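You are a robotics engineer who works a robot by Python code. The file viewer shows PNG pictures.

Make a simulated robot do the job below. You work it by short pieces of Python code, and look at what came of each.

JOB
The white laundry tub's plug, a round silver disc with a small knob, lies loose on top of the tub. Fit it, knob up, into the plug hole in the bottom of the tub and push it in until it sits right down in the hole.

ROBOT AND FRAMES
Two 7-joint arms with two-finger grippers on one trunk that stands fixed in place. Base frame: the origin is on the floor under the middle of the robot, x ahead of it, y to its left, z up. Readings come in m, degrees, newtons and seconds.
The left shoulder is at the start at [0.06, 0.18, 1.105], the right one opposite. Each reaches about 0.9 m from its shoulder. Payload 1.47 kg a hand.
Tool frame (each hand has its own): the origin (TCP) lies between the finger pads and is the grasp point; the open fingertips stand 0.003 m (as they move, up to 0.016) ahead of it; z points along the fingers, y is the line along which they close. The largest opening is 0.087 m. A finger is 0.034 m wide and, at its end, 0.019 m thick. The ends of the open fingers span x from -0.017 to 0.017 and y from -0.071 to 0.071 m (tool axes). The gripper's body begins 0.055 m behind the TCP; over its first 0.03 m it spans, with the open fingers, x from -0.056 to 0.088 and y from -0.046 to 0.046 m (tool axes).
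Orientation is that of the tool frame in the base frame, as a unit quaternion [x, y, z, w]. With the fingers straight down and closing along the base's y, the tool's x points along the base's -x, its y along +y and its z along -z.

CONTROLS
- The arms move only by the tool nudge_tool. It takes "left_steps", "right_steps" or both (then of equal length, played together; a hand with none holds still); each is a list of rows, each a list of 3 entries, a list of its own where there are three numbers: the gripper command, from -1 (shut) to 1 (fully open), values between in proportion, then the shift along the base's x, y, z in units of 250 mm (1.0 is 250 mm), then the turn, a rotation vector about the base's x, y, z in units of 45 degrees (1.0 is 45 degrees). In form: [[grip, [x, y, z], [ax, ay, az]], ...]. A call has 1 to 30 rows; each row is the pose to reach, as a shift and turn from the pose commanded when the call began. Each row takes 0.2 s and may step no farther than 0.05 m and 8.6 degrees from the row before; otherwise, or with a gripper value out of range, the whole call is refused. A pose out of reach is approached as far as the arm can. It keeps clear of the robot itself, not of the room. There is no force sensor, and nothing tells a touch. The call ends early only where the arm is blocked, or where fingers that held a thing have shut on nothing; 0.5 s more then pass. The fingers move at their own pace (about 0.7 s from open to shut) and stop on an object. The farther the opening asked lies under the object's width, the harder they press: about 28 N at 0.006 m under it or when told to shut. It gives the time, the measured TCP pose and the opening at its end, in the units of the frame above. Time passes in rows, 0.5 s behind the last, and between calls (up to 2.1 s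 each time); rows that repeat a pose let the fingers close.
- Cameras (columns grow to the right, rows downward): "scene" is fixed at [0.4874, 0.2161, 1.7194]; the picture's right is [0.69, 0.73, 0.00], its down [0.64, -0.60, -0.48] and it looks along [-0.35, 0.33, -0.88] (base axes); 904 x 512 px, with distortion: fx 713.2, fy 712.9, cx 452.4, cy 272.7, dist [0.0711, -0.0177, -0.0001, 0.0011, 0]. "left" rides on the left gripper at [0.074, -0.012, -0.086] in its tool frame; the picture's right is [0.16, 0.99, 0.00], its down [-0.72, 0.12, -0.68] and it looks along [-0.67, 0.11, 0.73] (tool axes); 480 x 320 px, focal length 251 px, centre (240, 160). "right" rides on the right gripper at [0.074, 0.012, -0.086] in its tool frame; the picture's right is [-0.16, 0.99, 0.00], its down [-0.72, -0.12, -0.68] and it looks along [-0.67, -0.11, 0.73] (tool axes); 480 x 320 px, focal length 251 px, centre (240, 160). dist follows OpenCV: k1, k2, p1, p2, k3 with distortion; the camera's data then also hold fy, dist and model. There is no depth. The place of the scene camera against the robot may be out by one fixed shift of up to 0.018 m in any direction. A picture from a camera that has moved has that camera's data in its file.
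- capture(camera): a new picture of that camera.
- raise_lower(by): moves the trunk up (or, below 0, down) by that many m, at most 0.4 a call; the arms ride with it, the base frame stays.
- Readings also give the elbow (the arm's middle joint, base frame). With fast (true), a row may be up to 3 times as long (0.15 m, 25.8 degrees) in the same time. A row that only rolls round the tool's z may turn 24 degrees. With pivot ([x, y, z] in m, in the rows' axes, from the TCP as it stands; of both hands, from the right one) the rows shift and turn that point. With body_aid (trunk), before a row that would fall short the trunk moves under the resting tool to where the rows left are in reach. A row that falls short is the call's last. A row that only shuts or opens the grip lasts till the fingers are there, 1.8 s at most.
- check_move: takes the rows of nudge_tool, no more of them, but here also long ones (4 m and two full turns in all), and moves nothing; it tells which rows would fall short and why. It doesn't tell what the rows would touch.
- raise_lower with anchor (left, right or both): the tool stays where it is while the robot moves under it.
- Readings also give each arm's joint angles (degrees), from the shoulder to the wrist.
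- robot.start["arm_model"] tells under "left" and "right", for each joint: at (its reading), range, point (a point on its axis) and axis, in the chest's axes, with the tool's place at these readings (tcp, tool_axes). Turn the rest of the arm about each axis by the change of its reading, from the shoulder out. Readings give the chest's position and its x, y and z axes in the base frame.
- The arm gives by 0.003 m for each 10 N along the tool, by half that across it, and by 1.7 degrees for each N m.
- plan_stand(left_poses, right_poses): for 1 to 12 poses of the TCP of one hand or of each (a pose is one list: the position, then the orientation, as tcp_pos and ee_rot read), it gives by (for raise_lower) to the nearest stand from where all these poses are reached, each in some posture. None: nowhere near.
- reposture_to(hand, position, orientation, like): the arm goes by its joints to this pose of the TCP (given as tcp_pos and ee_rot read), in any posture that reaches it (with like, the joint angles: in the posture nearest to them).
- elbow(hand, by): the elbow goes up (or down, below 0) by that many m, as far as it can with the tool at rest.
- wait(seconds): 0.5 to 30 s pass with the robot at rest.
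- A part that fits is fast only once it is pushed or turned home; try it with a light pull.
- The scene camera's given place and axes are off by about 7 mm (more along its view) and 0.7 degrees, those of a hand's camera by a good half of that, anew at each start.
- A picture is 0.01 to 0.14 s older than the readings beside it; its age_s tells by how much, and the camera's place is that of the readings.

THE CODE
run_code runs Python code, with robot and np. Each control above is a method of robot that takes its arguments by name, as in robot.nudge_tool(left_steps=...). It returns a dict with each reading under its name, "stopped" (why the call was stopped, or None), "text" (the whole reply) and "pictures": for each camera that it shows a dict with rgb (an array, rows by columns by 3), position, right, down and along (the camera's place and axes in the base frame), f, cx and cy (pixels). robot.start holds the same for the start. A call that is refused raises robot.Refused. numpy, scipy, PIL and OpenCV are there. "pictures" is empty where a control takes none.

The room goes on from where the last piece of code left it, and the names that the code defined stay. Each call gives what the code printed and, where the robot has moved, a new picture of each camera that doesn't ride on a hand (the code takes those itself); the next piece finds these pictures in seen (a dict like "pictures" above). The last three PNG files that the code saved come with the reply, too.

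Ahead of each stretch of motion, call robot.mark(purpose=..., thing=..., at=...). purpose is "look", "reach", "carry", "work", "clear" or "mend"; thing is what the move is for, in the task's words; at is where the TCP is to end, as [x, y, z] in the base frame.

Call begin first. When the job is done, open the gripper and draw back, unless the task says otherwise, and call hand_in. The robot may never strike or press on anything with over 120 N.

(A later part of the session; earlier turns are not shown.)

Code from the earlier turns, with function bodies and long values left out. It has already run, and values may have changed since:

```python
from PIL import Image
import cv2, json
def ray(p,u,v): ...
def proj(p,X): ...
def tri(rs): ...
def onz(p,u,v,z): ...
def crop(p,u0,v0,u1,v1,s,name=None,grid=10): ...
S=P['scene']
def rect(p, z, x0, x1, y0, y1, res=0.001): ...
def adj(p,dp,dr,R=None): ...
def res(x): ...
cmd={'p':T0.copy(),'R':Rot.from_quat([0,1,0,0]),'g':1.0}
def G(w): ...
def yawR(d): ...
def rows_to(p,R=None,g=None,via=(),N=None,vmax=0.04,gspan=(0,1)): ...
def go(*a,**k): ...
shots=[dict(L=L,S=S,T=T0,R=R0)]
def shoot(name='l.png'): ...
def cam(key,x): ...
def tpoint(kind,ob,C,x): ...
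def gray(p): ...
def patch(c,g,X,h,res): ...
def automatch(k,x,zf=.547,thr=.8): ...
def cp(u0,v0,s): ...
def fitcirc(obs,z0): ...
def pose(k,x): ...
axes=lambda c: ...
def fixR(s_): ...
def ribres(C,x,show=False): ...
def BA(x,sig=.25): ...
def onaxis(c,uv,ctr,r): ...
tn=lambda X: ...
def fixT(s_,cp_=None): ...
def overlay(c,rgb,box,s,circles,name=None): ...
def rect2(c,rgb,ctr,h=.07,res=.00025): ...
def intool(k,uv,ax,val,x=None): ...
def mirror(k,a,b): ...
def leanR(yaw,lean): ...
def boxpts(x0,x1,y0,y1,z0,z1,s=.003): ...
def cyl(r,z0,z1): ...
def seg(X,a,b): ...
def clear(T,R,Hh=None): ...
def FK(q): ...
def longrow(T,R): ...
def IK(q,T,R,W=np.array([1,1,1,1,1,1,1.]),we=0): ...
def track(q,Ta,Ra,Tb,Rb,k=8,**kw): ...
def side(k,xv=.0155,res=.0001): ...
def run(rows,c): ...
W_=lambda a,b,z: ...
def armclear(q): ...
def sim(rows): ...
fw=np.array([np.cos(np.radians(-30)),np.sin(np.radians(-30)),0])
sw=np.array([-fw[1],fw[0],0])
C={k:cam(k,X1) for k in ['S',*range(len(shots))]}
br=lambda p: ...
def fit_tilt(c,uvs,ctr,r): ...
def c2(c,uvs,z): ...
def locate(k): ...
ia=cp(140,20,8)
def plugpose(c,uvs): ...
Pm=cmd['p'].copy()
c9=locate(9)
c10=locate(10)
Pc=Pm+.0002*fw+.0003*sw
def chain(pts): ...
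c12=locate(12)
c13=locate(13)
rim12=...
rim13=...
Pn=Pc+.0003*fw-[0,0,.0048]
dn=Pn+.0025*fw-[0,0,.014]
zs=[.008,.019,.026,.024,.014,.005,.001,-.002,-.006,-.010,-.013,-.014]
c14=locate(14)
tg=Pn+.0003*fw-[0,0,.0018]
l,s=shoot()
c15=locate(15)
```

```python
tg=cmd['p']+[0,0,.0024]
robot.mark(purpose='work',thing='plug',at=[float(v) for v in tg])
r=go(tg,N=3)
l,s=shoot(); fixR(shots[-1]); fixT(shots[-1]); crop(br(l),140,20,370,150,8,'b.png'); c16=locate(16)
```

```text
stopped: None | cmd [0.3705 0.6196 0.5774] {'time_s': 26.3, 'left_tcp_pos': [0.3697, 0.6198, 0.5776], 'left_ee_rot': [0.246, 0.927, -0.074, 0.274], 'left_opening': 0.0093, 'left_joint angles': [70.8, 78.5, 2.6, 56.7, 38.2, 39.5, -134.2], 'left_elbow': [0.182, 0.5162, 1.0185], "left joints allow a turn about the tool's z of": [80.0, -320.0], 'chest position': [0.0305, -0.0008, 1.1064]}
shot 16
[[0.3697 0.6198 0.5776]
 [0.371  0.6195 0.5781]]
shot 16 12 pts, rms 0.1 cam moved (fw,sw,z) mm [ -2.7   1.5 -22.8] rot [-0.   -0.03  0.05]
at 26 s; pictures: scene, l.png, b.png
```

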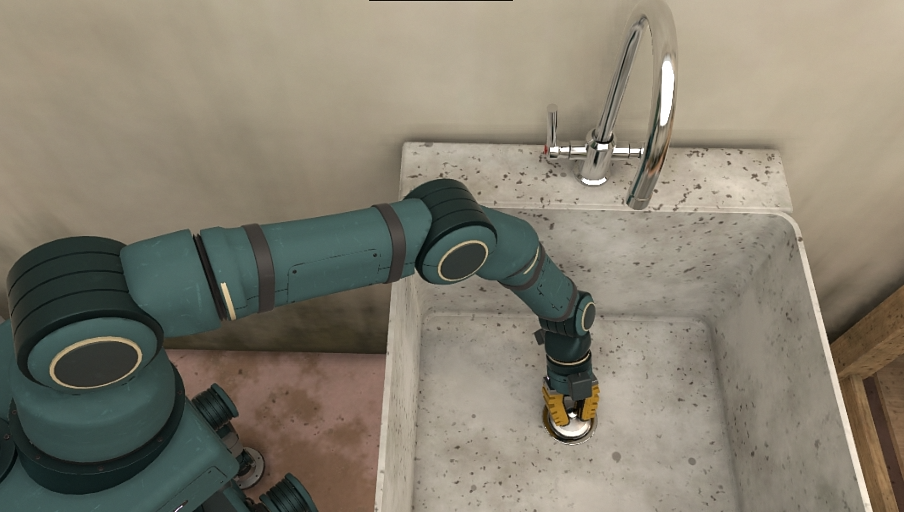

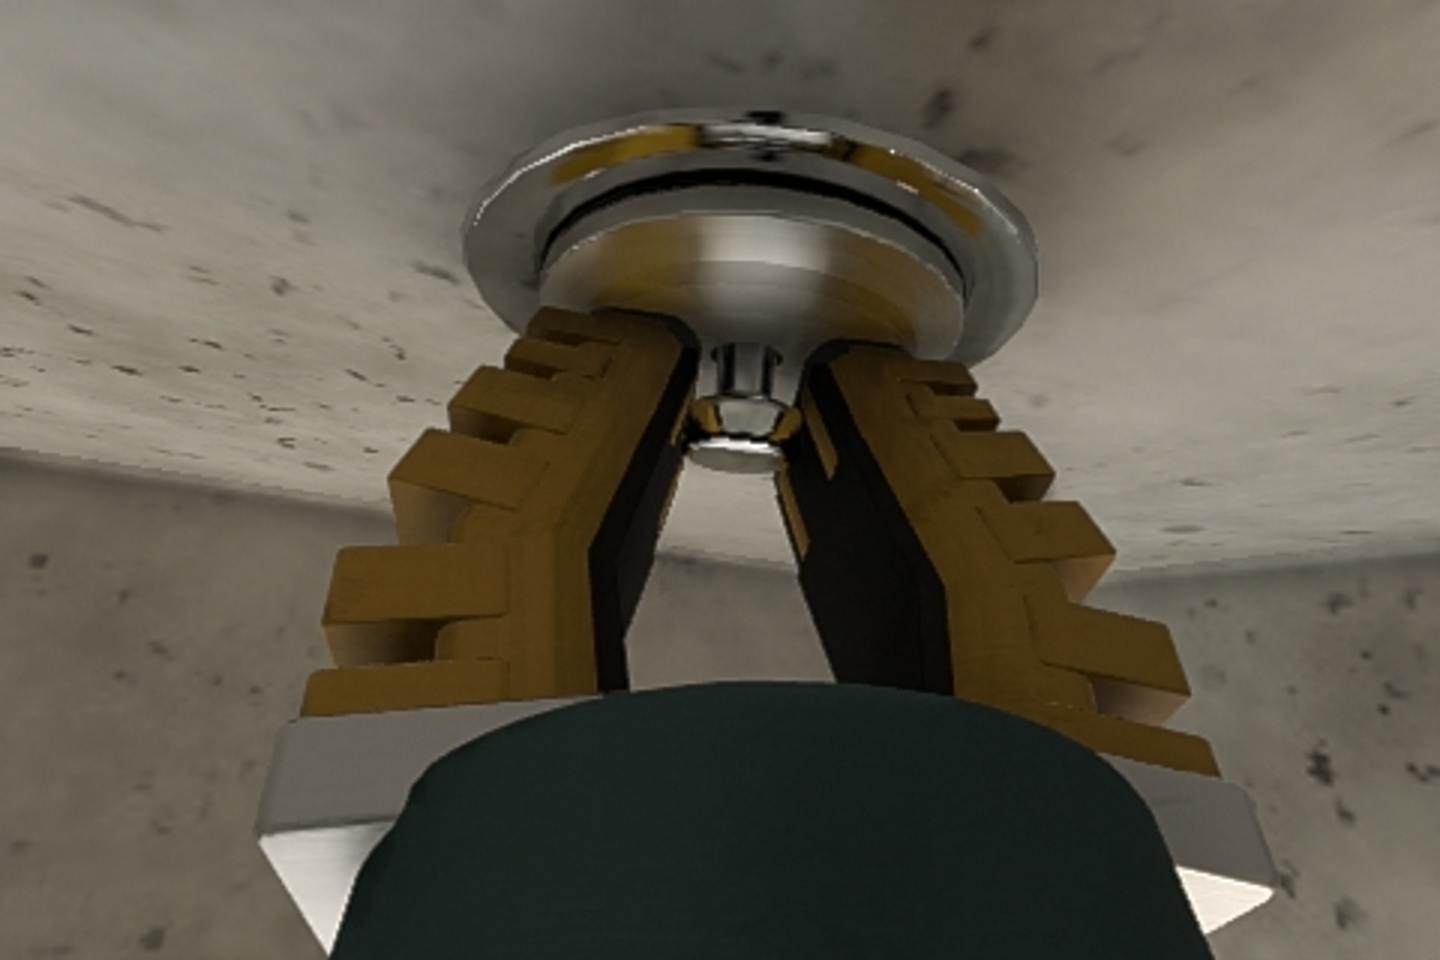

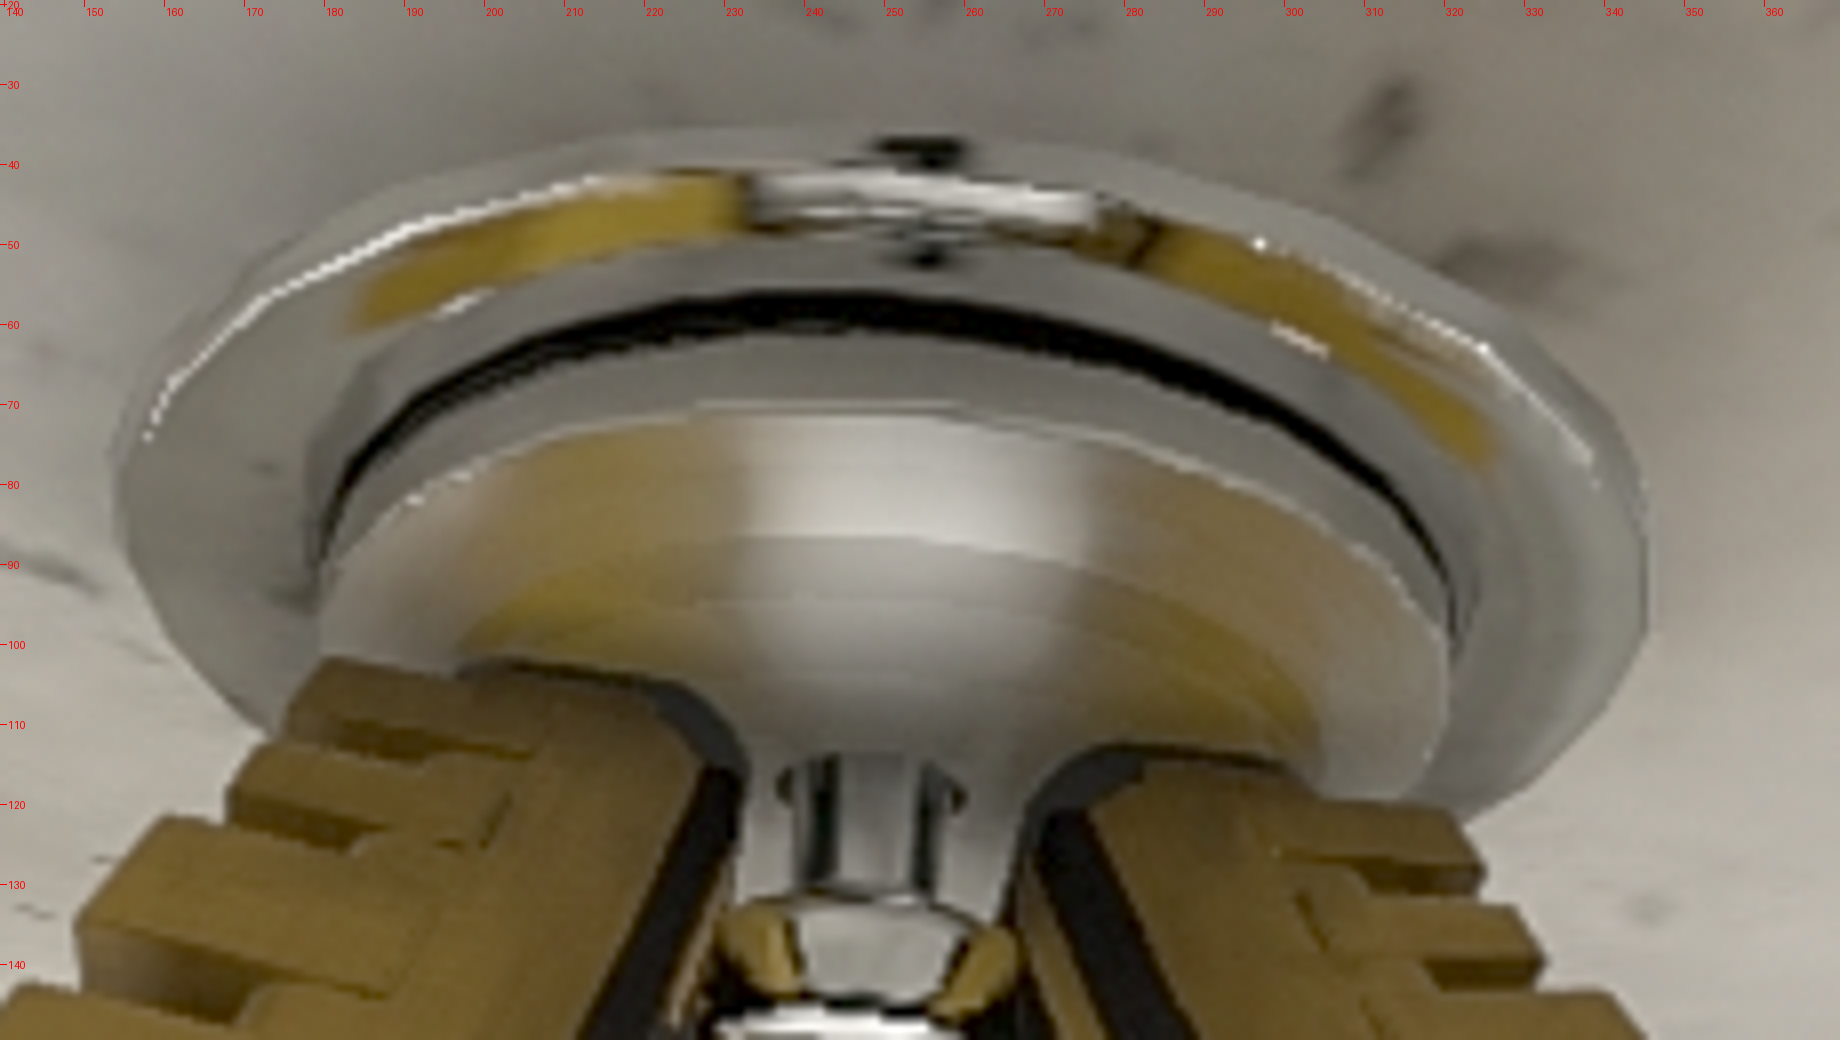

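```python
def topview(c,z,h=.052,res=.0002,ctr=(.372,.6172)):
    a=np.arange(-h,h,res); U,V=np.meshgrid(a,a); pts=np.array([*ctr,z])-U.ravel()[:,None]*sw-V.ravel()[:,None]*fw
    uv=proj(c,pts).astype(np.float32).reshape(U.shape+(2,)); return cv2.remap(br(c)['rgb'],uv[...,0],uv[...,1],cv2.INTER_CUBIC),U,V
ims=[]
for c in (c9,c10,c12,c14,c15,dict(C['S'],rgb=shots[15]['S']['rgb'])):
    im,U,V=topview(c,.5543); rr=np.hypot(U,V); an=np.degrees(np.arctan2(V,U))
    im[(abs(rr-.034)<.00012)&(an%10<3)]=(0,255,0); ims.append(im)
Image.fromarray(np.vstack([np.hstack(ims[:3]),np.hstack(ims[3:])])).save('a.png')
def shift(ca,cb,z,r0,r1):
    A,U,V=topview(ca,z); B,_,_=topview(cb,z); rr=np.hypot(U,V); m=(rr>r0)&(rr<r1)&(V>-.008)
    f=lambda I:(lambda g:np.hypot(cv2.Sobel(g,5,1,0),cv2.Sobel(g,5,0,1)))(cv2.GaussianBlur(cv2.cvtColor(I,cv2.COLOR_RGB2GRAY).astype(np.float32),(0,0),2))
    A=f(A);B=f(B); best=[]
    for i in range(-8,9):
        for j in range(-8,9): best.append((np.corrcoef(np.roll(B,(-i,-j),(0,1))[m],A[m])[0,1],-i*.2,-j*.2))
    return np.round(max(best),2)
for k,c in ((9,c9),(10,c10),(12,c12),(14,c14)): print(k,'plug',shift(c15,c,.5543,.032,.036),'flange',shift(c15,c,.551,.044,.048))
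im,U,V=topview(C[7],.551,res=.00012); Image.fromarray(im).save('b.png')
```

```text
9 plug [ 0.72 -0.4  -0.6 ] flange [0.92 0.   0.  ]
10 plug [ 0.66 -0.6   0.  ] flange [0.94 0.   0.  ]
12 plug [ 0.93 -1.    0.  ] flange [0.96 0.   0.  ]
14 plug [ 0.9  0.  -0.2] flange [0.96 0.   0.  ]
at 26 s; pictures: a.png, b.png
```

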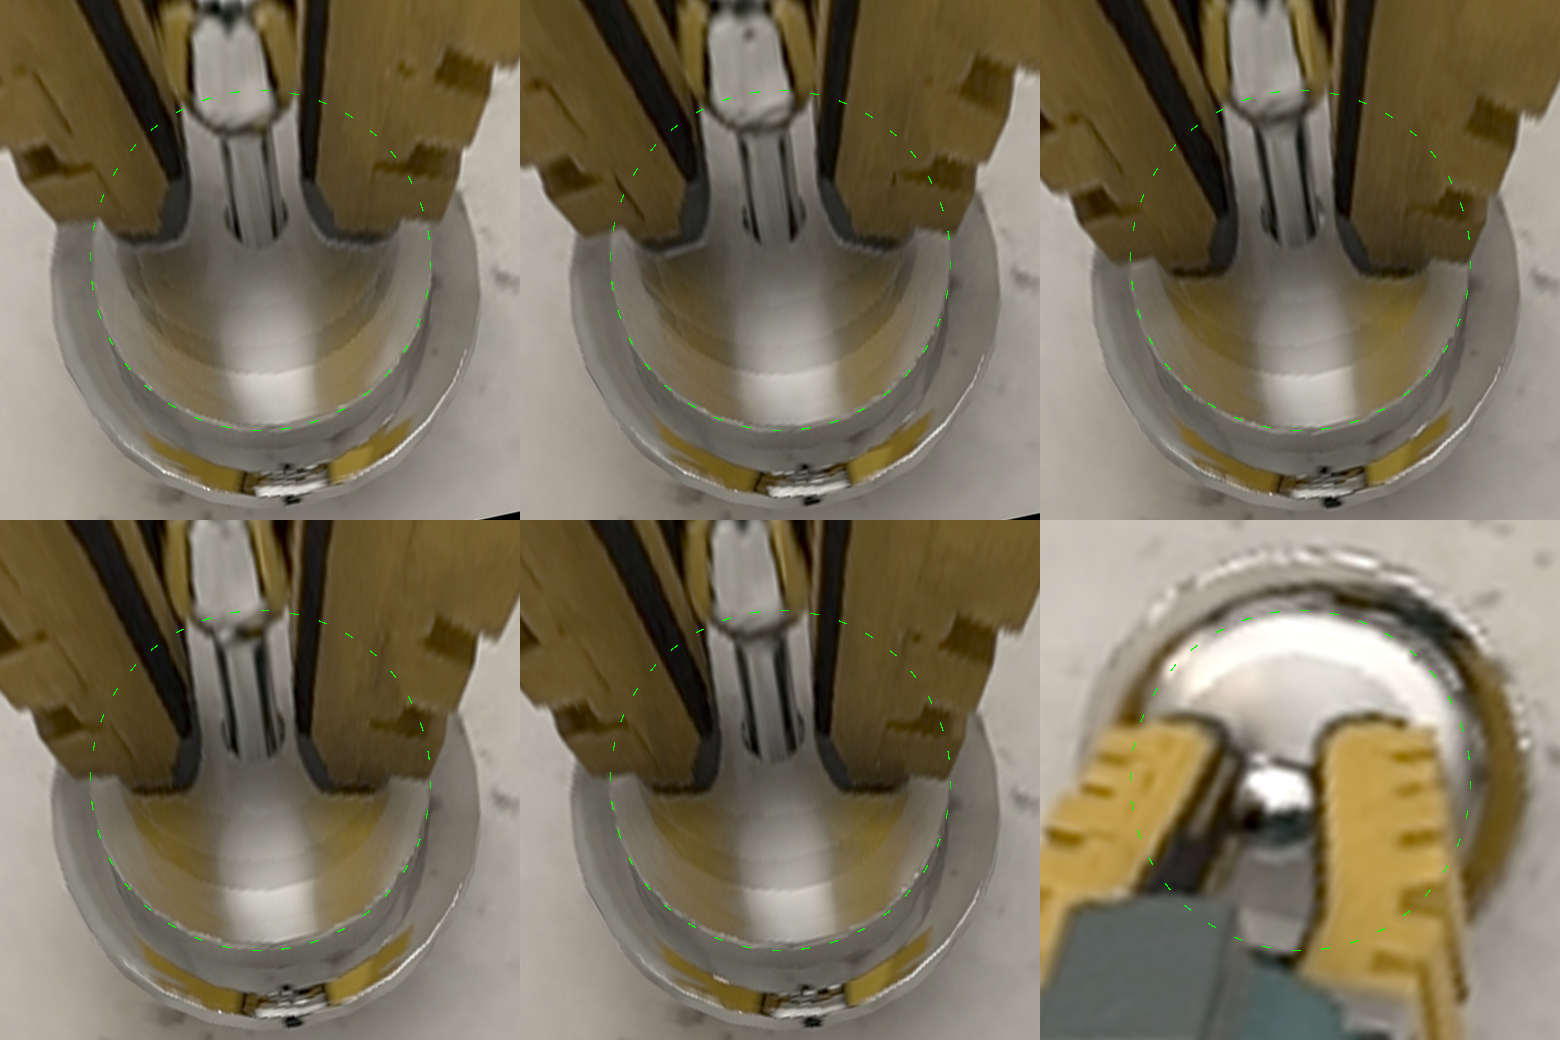

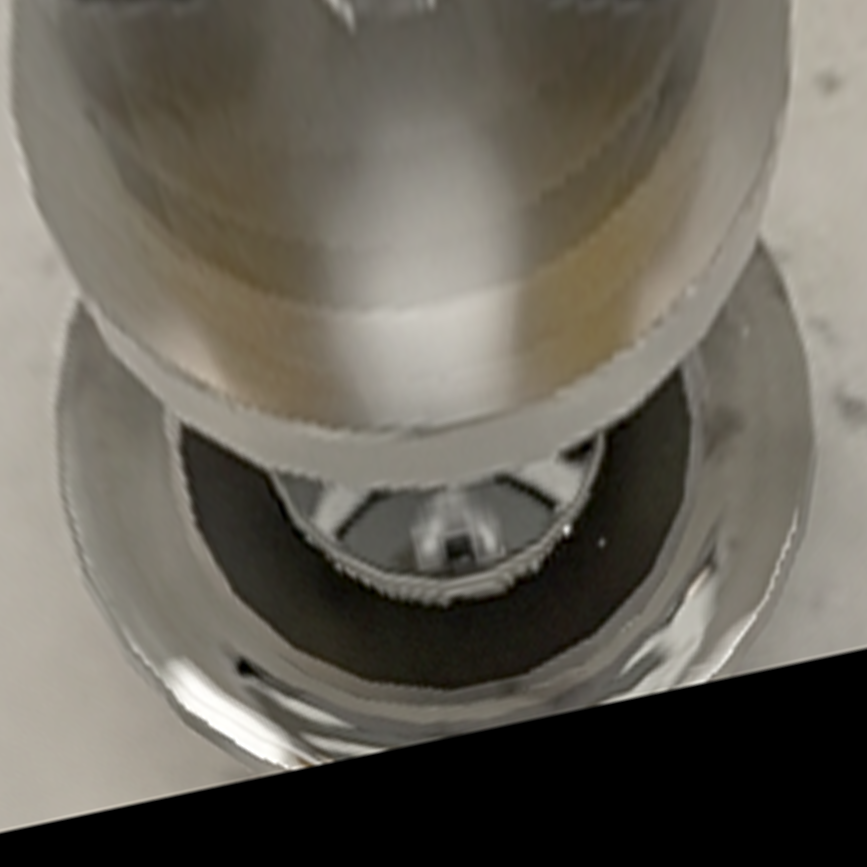

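```python
Pn2=cmd['p']-[0,0,.0011]
dn=Pn2+.0015*fw-[0,0,.010]
robot.mark(purpose='work',thing='plug',at=[float(v) for v in dn])
zs=[.012,.034,.053,.056,.040,.020,.007,.002,-.001,-.005,-.0085,-.010]
r=run(*chain([(Pn2+[0,0,z]+fw*max(0,-z)*.15,1) for z in zs]))
l,s=shoot(); fixR(shots[-1]); fixT(shots[-1]); crop(br(l),140,20,370,150,8,'a.png'); c17=locate(17)
print('plug',shift(c15,c17,.5543,.032,.036),'flange',shift(c15,c17,.551,.044,.048))
```

```text
stopped: None | cmd [0.3718 0.6188 0.5663] {'time_s': 28.9, 'left_tcp_pos': [0.3708, 0.6199, 0.5752], 'left_ee_rot': [0.247, 0.927, -0.073, 0.275], 'left_opening': 0.0095, 'left_joint angles': [71.2, 79.3, 3.4, 55.3, 36.8, 39.7, -133.3], 'left_elbow': [0.1843, 0.5155, 1.0173], "left joints allow a turn about the tool's z of": [80.0, -310.0], 'chest position': [0.0286, -0.0019, 1.1053]}
shot 17
[[0.3708 0.6199 0.5752]
 [0.3708 0.6207 0.5747]]
shot 17 13 pts, rms 0.15 cam moved (fw,sw,z) mm [ -3.1   2.2 -24.7] rot [ 0.15 -0.23  0.12]
plug [ 0.88 -1.4   1.2 ] flange [0.93 0.   0.  ]
at 29 s; pictures: scene, l.png, a.png
```

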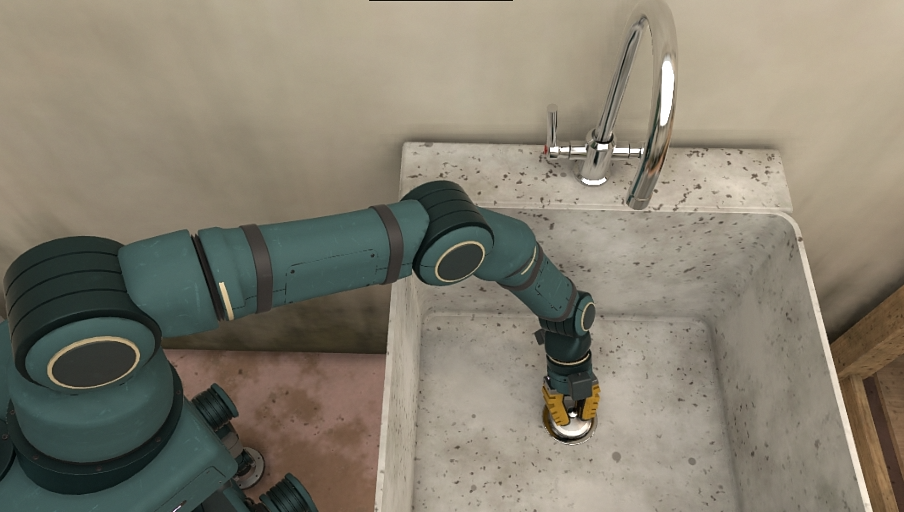

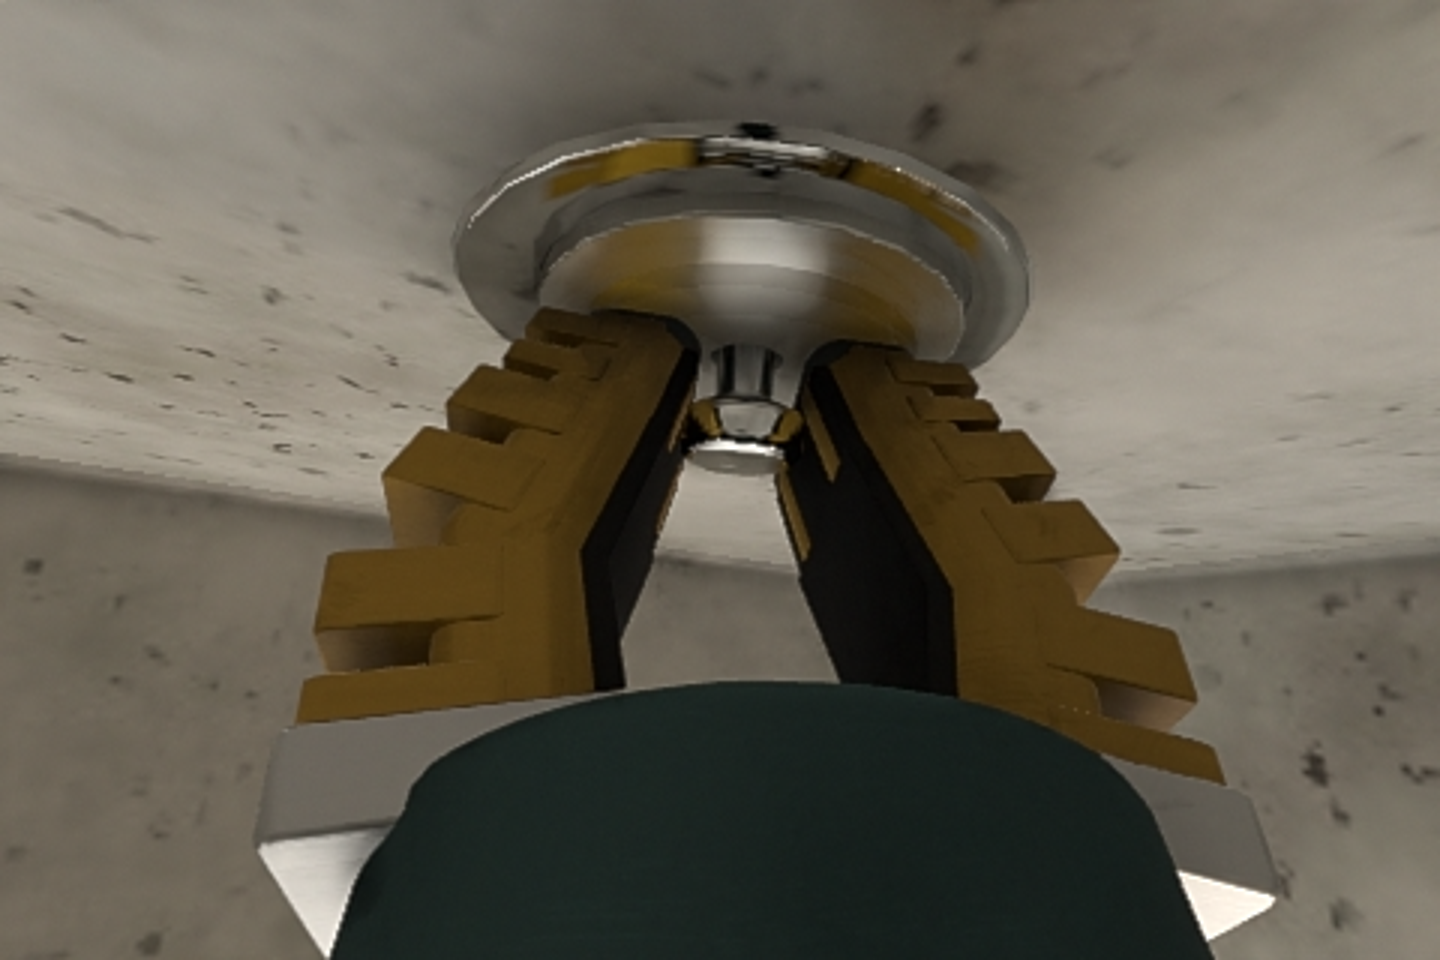

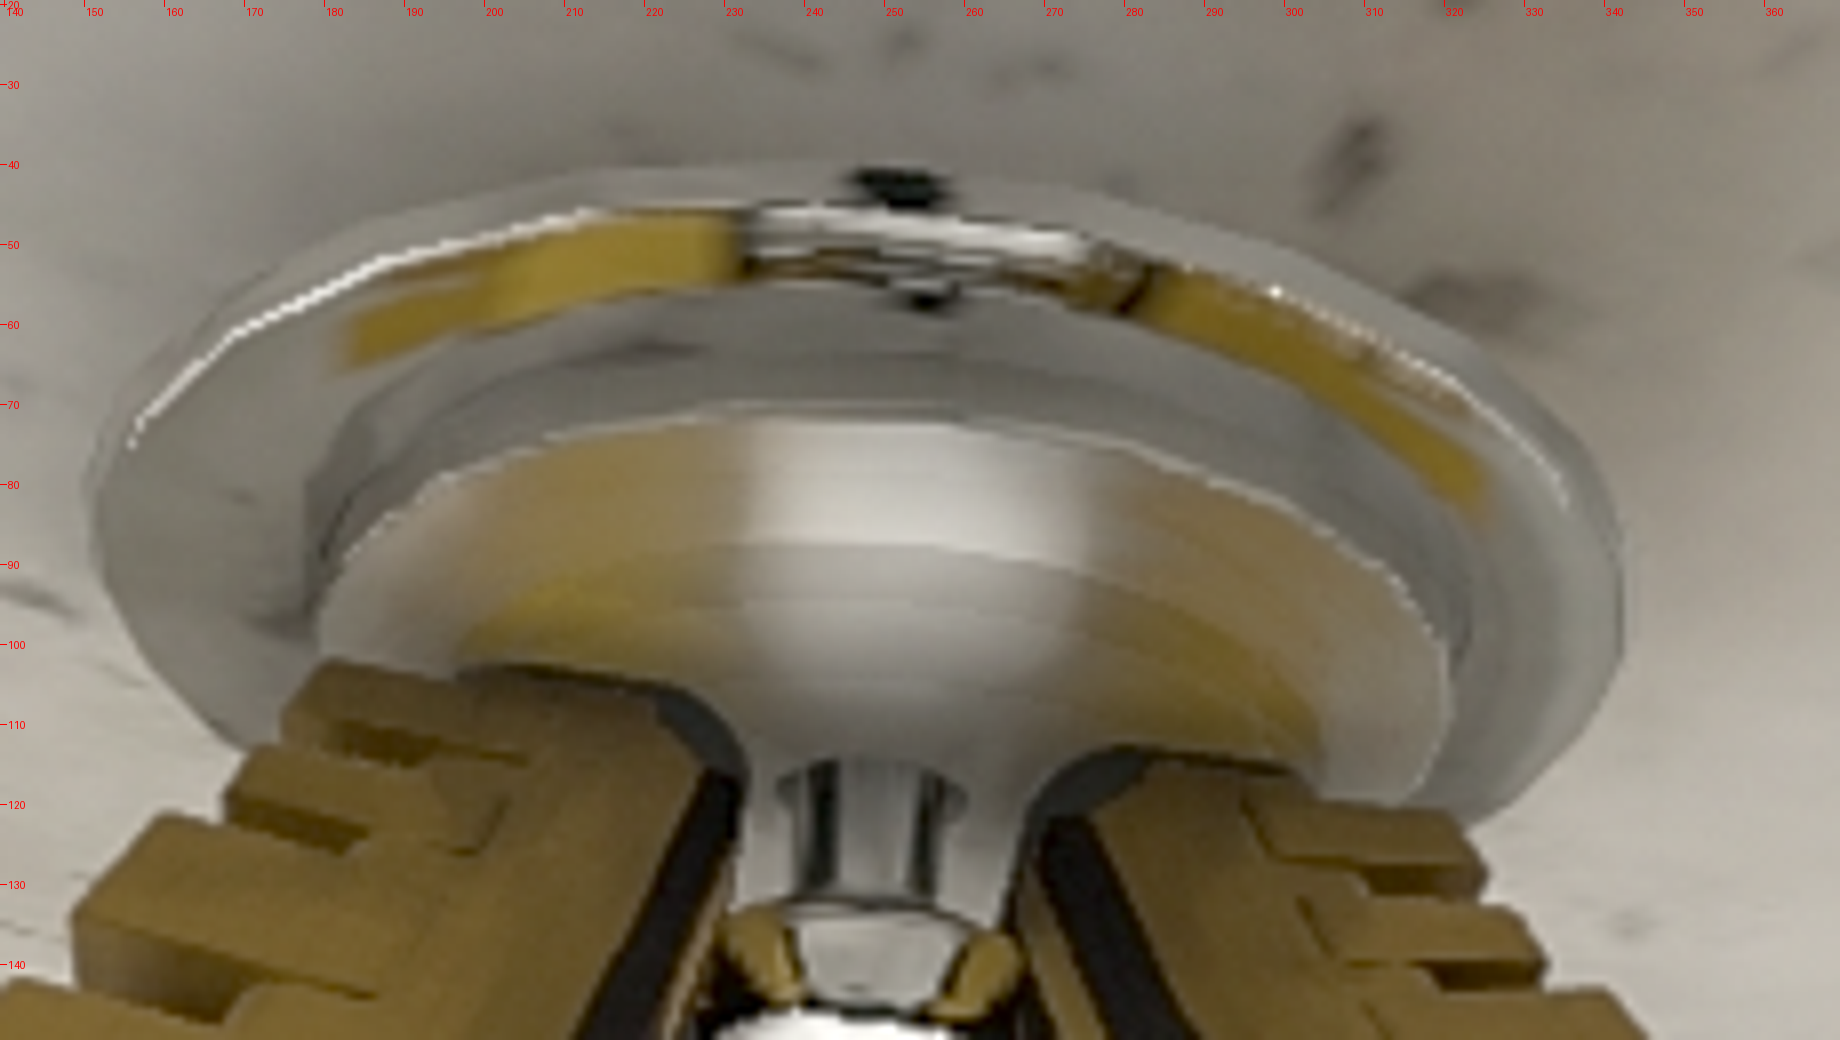

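```python
tg=Pn2-.0006*fw+.0008*sw-[0,0,.0015]
robot.mark(purpose='clear',thing='plug',at=[float(v) for v in tg])
rows,c=rows_to(tg,N=4); c['g']=G(.036); rows+=[[c['g'],rows[-1][1],rows[-1][2]]]
r=run(rows,c)
l,s=shoot(); fixR(shots[-1]); fixT(shots[-1]); crop(br(l),140,20,370,170,8,'a.png'); c18=locate(18); crop(s,535,385,605,450,13,'b.png')
print('plug',shift(c15,c18,.5543,.032,.036),'flange',shift(c15,c18,.551,.044,.048))
```

```text
stopped: None | cmd [0.3704 0.6206 0.5748] {'time_s': 30.8, 'left_tcp_pos': [0.3692, 0.6214, 0.5757], 'left_ee_rot': [0.248, 0.926, -0.073, 0.275], 'left_opening': 0.037, 'left_joint angles': [71.4, 78.9, 3.7, 56.1, 36.8, 39.3, -133.7], 'left_elbow': [0.178, 0.5154, 1.0191], "left joints allow a turn about the tool's z of": [80.0, -320.0], 'chest position': [0.0306, -0.0003, 1.105]}
shot 18
[[0.3692 0.6214 0.5757]
 [0.3703 0.6202 0.5761]]
shot 18 9 pts, rms 0.69 cam moved (fw,sw,z) mm [ -3.7   2.2 -23.9] rot [ 0.2  -0.16 -0.  ]
plug [ 0.59 -1.2   0.4 ] flange [0.79 0.2  0.  ]
at 31 s; pictures: scene, l.png, a.png, b.png
```

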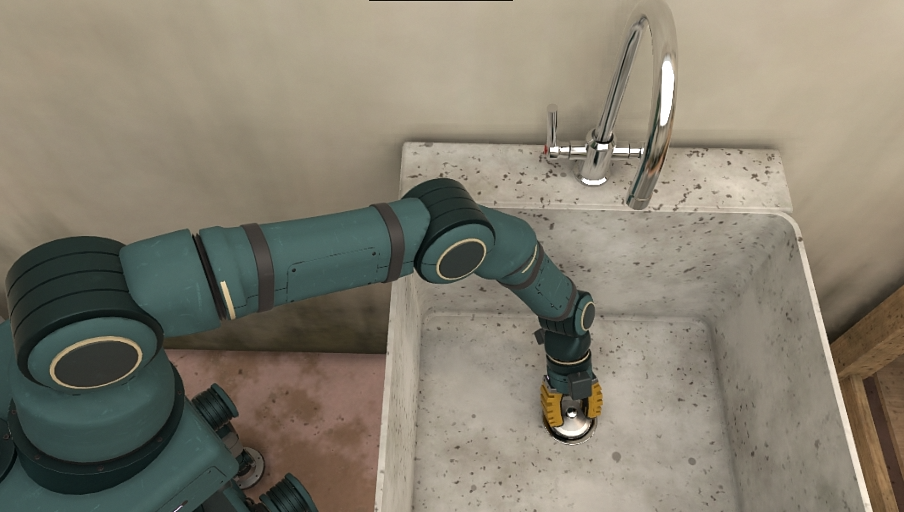

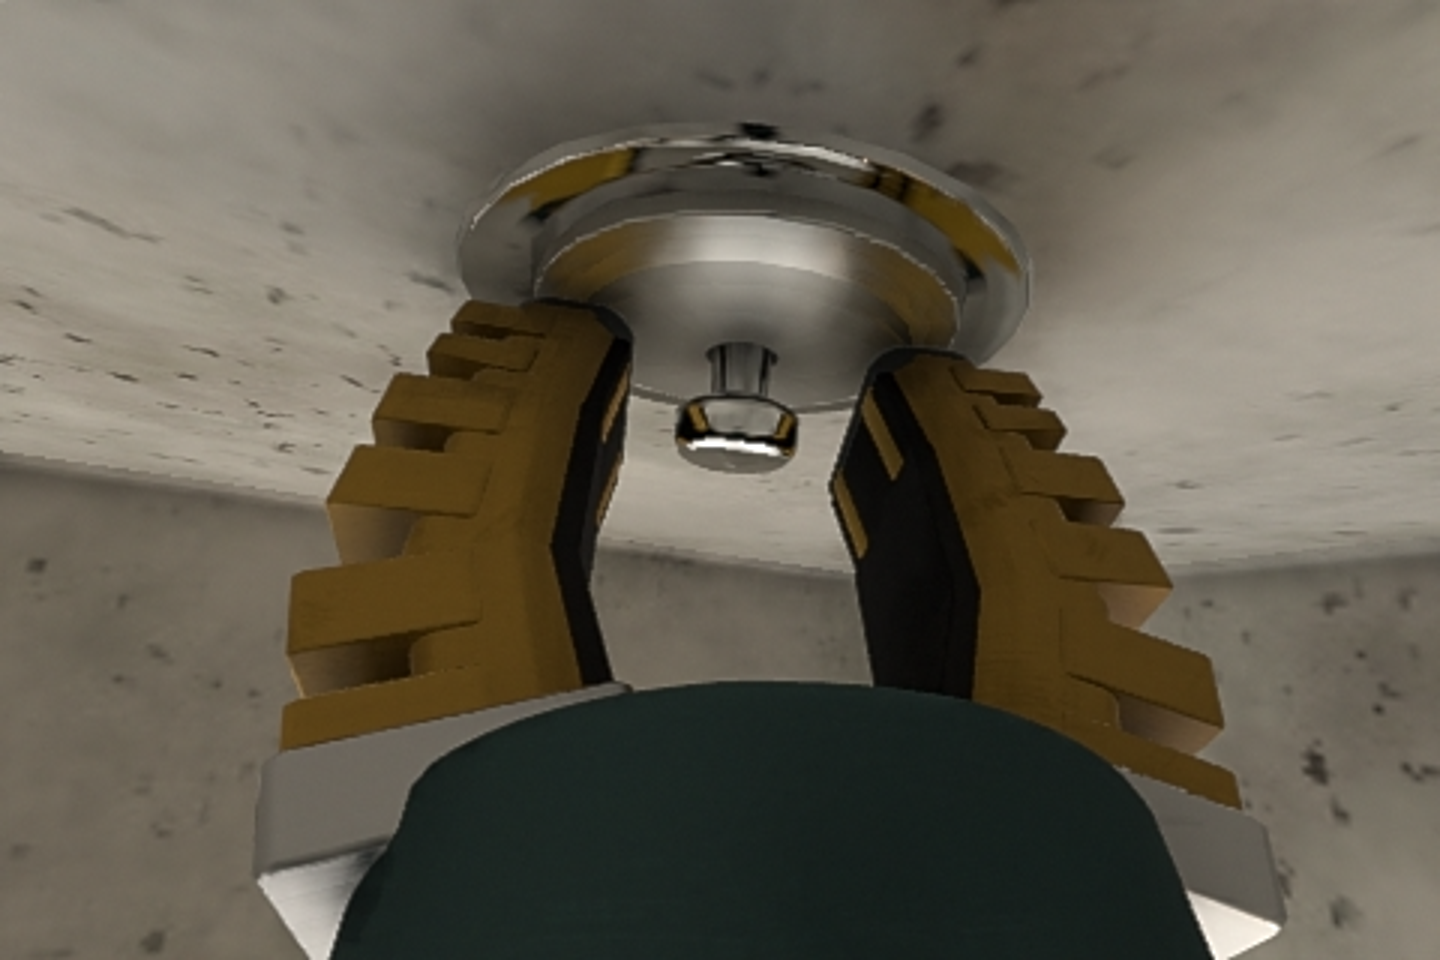

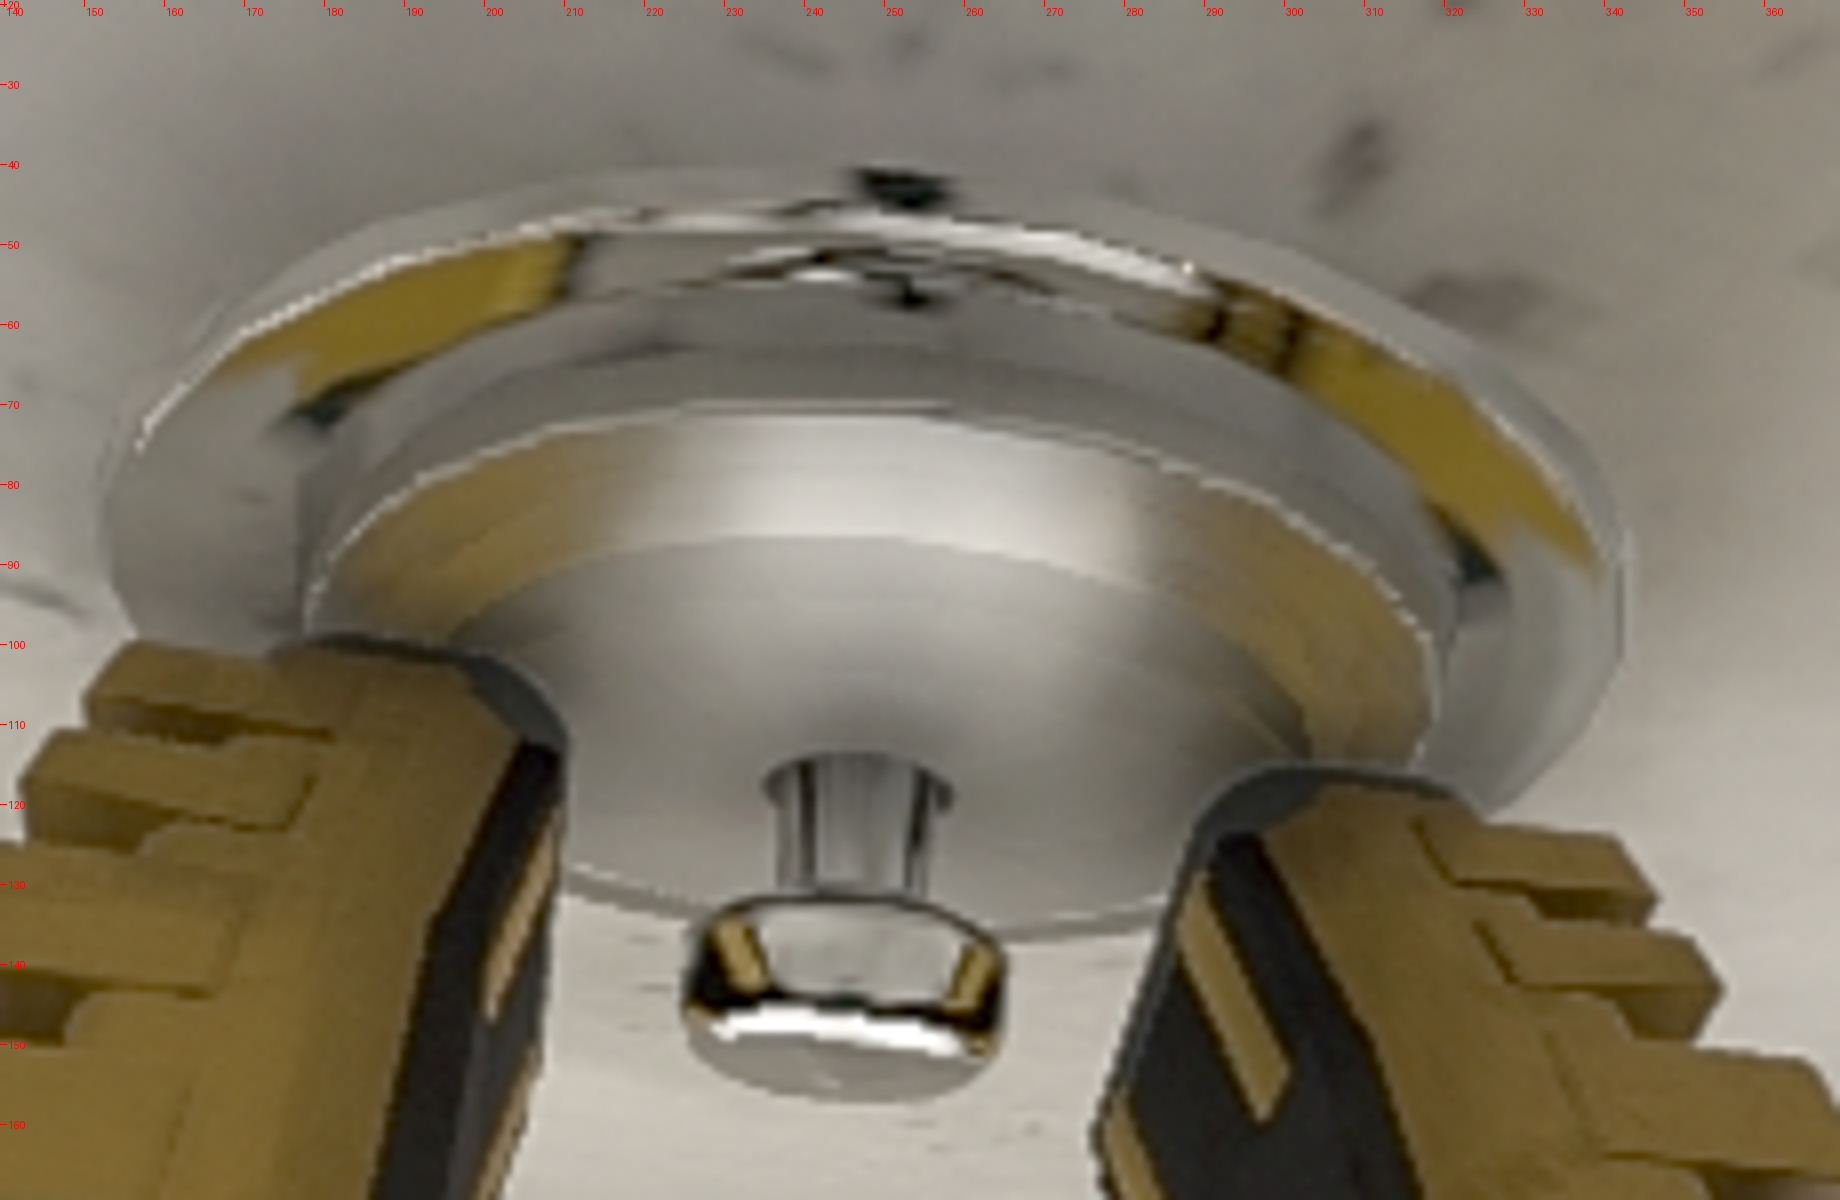

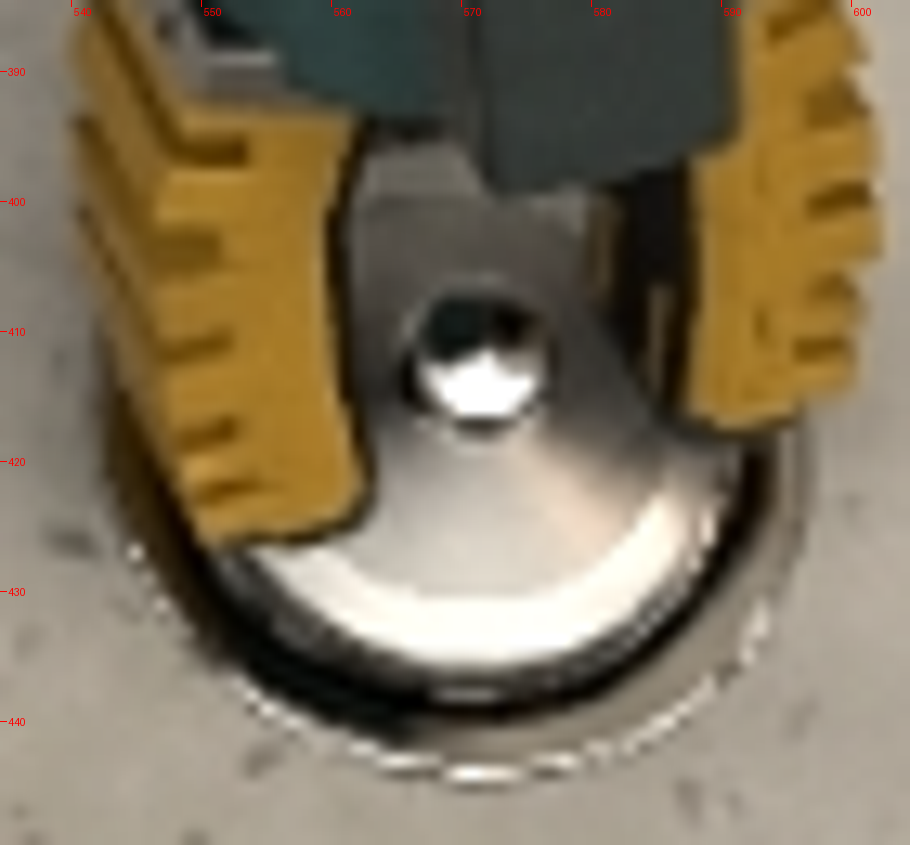

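```python
rim18=[ia(*a) for a in [(309,615),(335,545),(420,480),(545,432),(700,408),(890,406),(1070,432),(1205,483),(1295,518),(1390,595),(1434,680),(1420,755),(580,868),(670,890),(1060,919),(1140,908)]]
plugpose(c18,rim18)
tg=W_(-.11,.04,.92); Rr=leanR(-20,12)
rows,c=rows_to(tg,Rr,1.0,via=[cmd['p']+[0,0,.12]],vmax=.045,gspan=(.25,.7))
o=sim(rows); print(np.c_[o[:,:7].round(0),(o[:,7:]*1000).round(0)]); print(np.round([np.r_[r_[0],np.array(r_[1])*250] for r_ in rows[:4]],1)); print(robot.check_move(left_steps=rows)['text'])
```

```text
plug fw,sw,rim height mm [-0.9  0.5  4.1] tilt [-0.  -0.6] res 0.38
[[  71.   78.    4.   58.   37.   39. -133.   62.  105.]
 [  71.   74.    3.   63.   37.   37. -133.   63.   95.]
 [  70.   69.    3.   69.   37.   34. -132.   65.   78.]
 [  69.   63.    2.   77.   38.   31. -131.   71.   63.]
 [  67.   56.    1.   85.   38.   28. -129.   80.   52.]
 [  64.   49.   -0.   93.   38.   26. -127.   99.   45.]
 [  61.   42.   -3.  100.   37.   24. -123.  110.   45.]
 [  56.   35.   -7.  107.   36.   23. -119.  115.   48.]
 [  50.   30.  -12.  112.   33.   23. -113.  126.   52.]
 [  44.   25.  -17.  116.   29.   24. -106.  127.   66.]
 [  38.   21.  -21.  119.   24.   24. -100.  132.   79.]
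 [  34.   18.  -24.  120.   20.   25.  -95.  133.   88.]
 [  33.   17.  -25.  121.   19.   25.  -94.  133.   91.]]
[[ -0.2  -0.   -0.1   6.2]
 [ -0.2  -0.4  -1.   23.5]
 [ -0.2  -1.7  -4.   49.6]
 [ -0.   -4.3 -10.1  82.3]]
every row is in reach
at 31 s; pictures: scene
```

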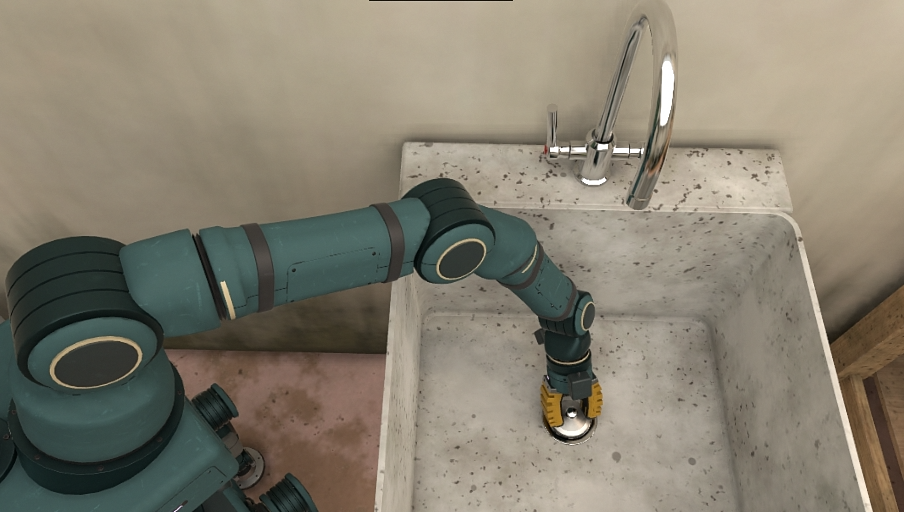

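```python
tg=W_(-.13,.01,.91)
rows,c=rows_to(tg,Rr,1.0,via=[cmd['p']+[0,0,.09]],vmax=.045,gspan=(.25,.7))
o=sim(rows); print(o[:,7:].min(0)); assert o[:,7:].min()>.04
robot.mark(purpose='clear',thing='plug',at=[float(v) for v in tg])
r=run(rows,c)
l,s=shoot(); 
a=crop(s,535,385,605,450,10); b=crop(S,535,385,605,450,10); Image.fromarray(np.hstack([np.array(a),np.array(b)])).save('b.png')
Image.fromarray(np.hstack([np.array(crop(s,530,0,700,220,4,grid=50)),np.array(crop(S,530,0,700,220,4,grid=50))])).save('c.png')
```

```text
[0.0623 0.0539]
stopped: None | cmd [0.2877 0.5176 0.91  ] {'time_s': 33.9, 'left_tcp_pos': [0.286, 0.5179, 0.9104], 'left_ee_rot': [0.171, 0.98, -0.019, 0.104], 'left_opening': 0.0865, 'left_joint angles': [39.9, 16.4, -23.3, 123.3, 22.7, 23.9, -102.6], 'left_elbow': [0.1538, 0.3883, 1.3917], "left joints allow a turn about the tool's z of": [150.0, -310.0], 'chest position': [0.0301, -0.0001, 1.1052]}
shot 19
at 34 s; pictures: scene, l.png, b.png, c.png
```

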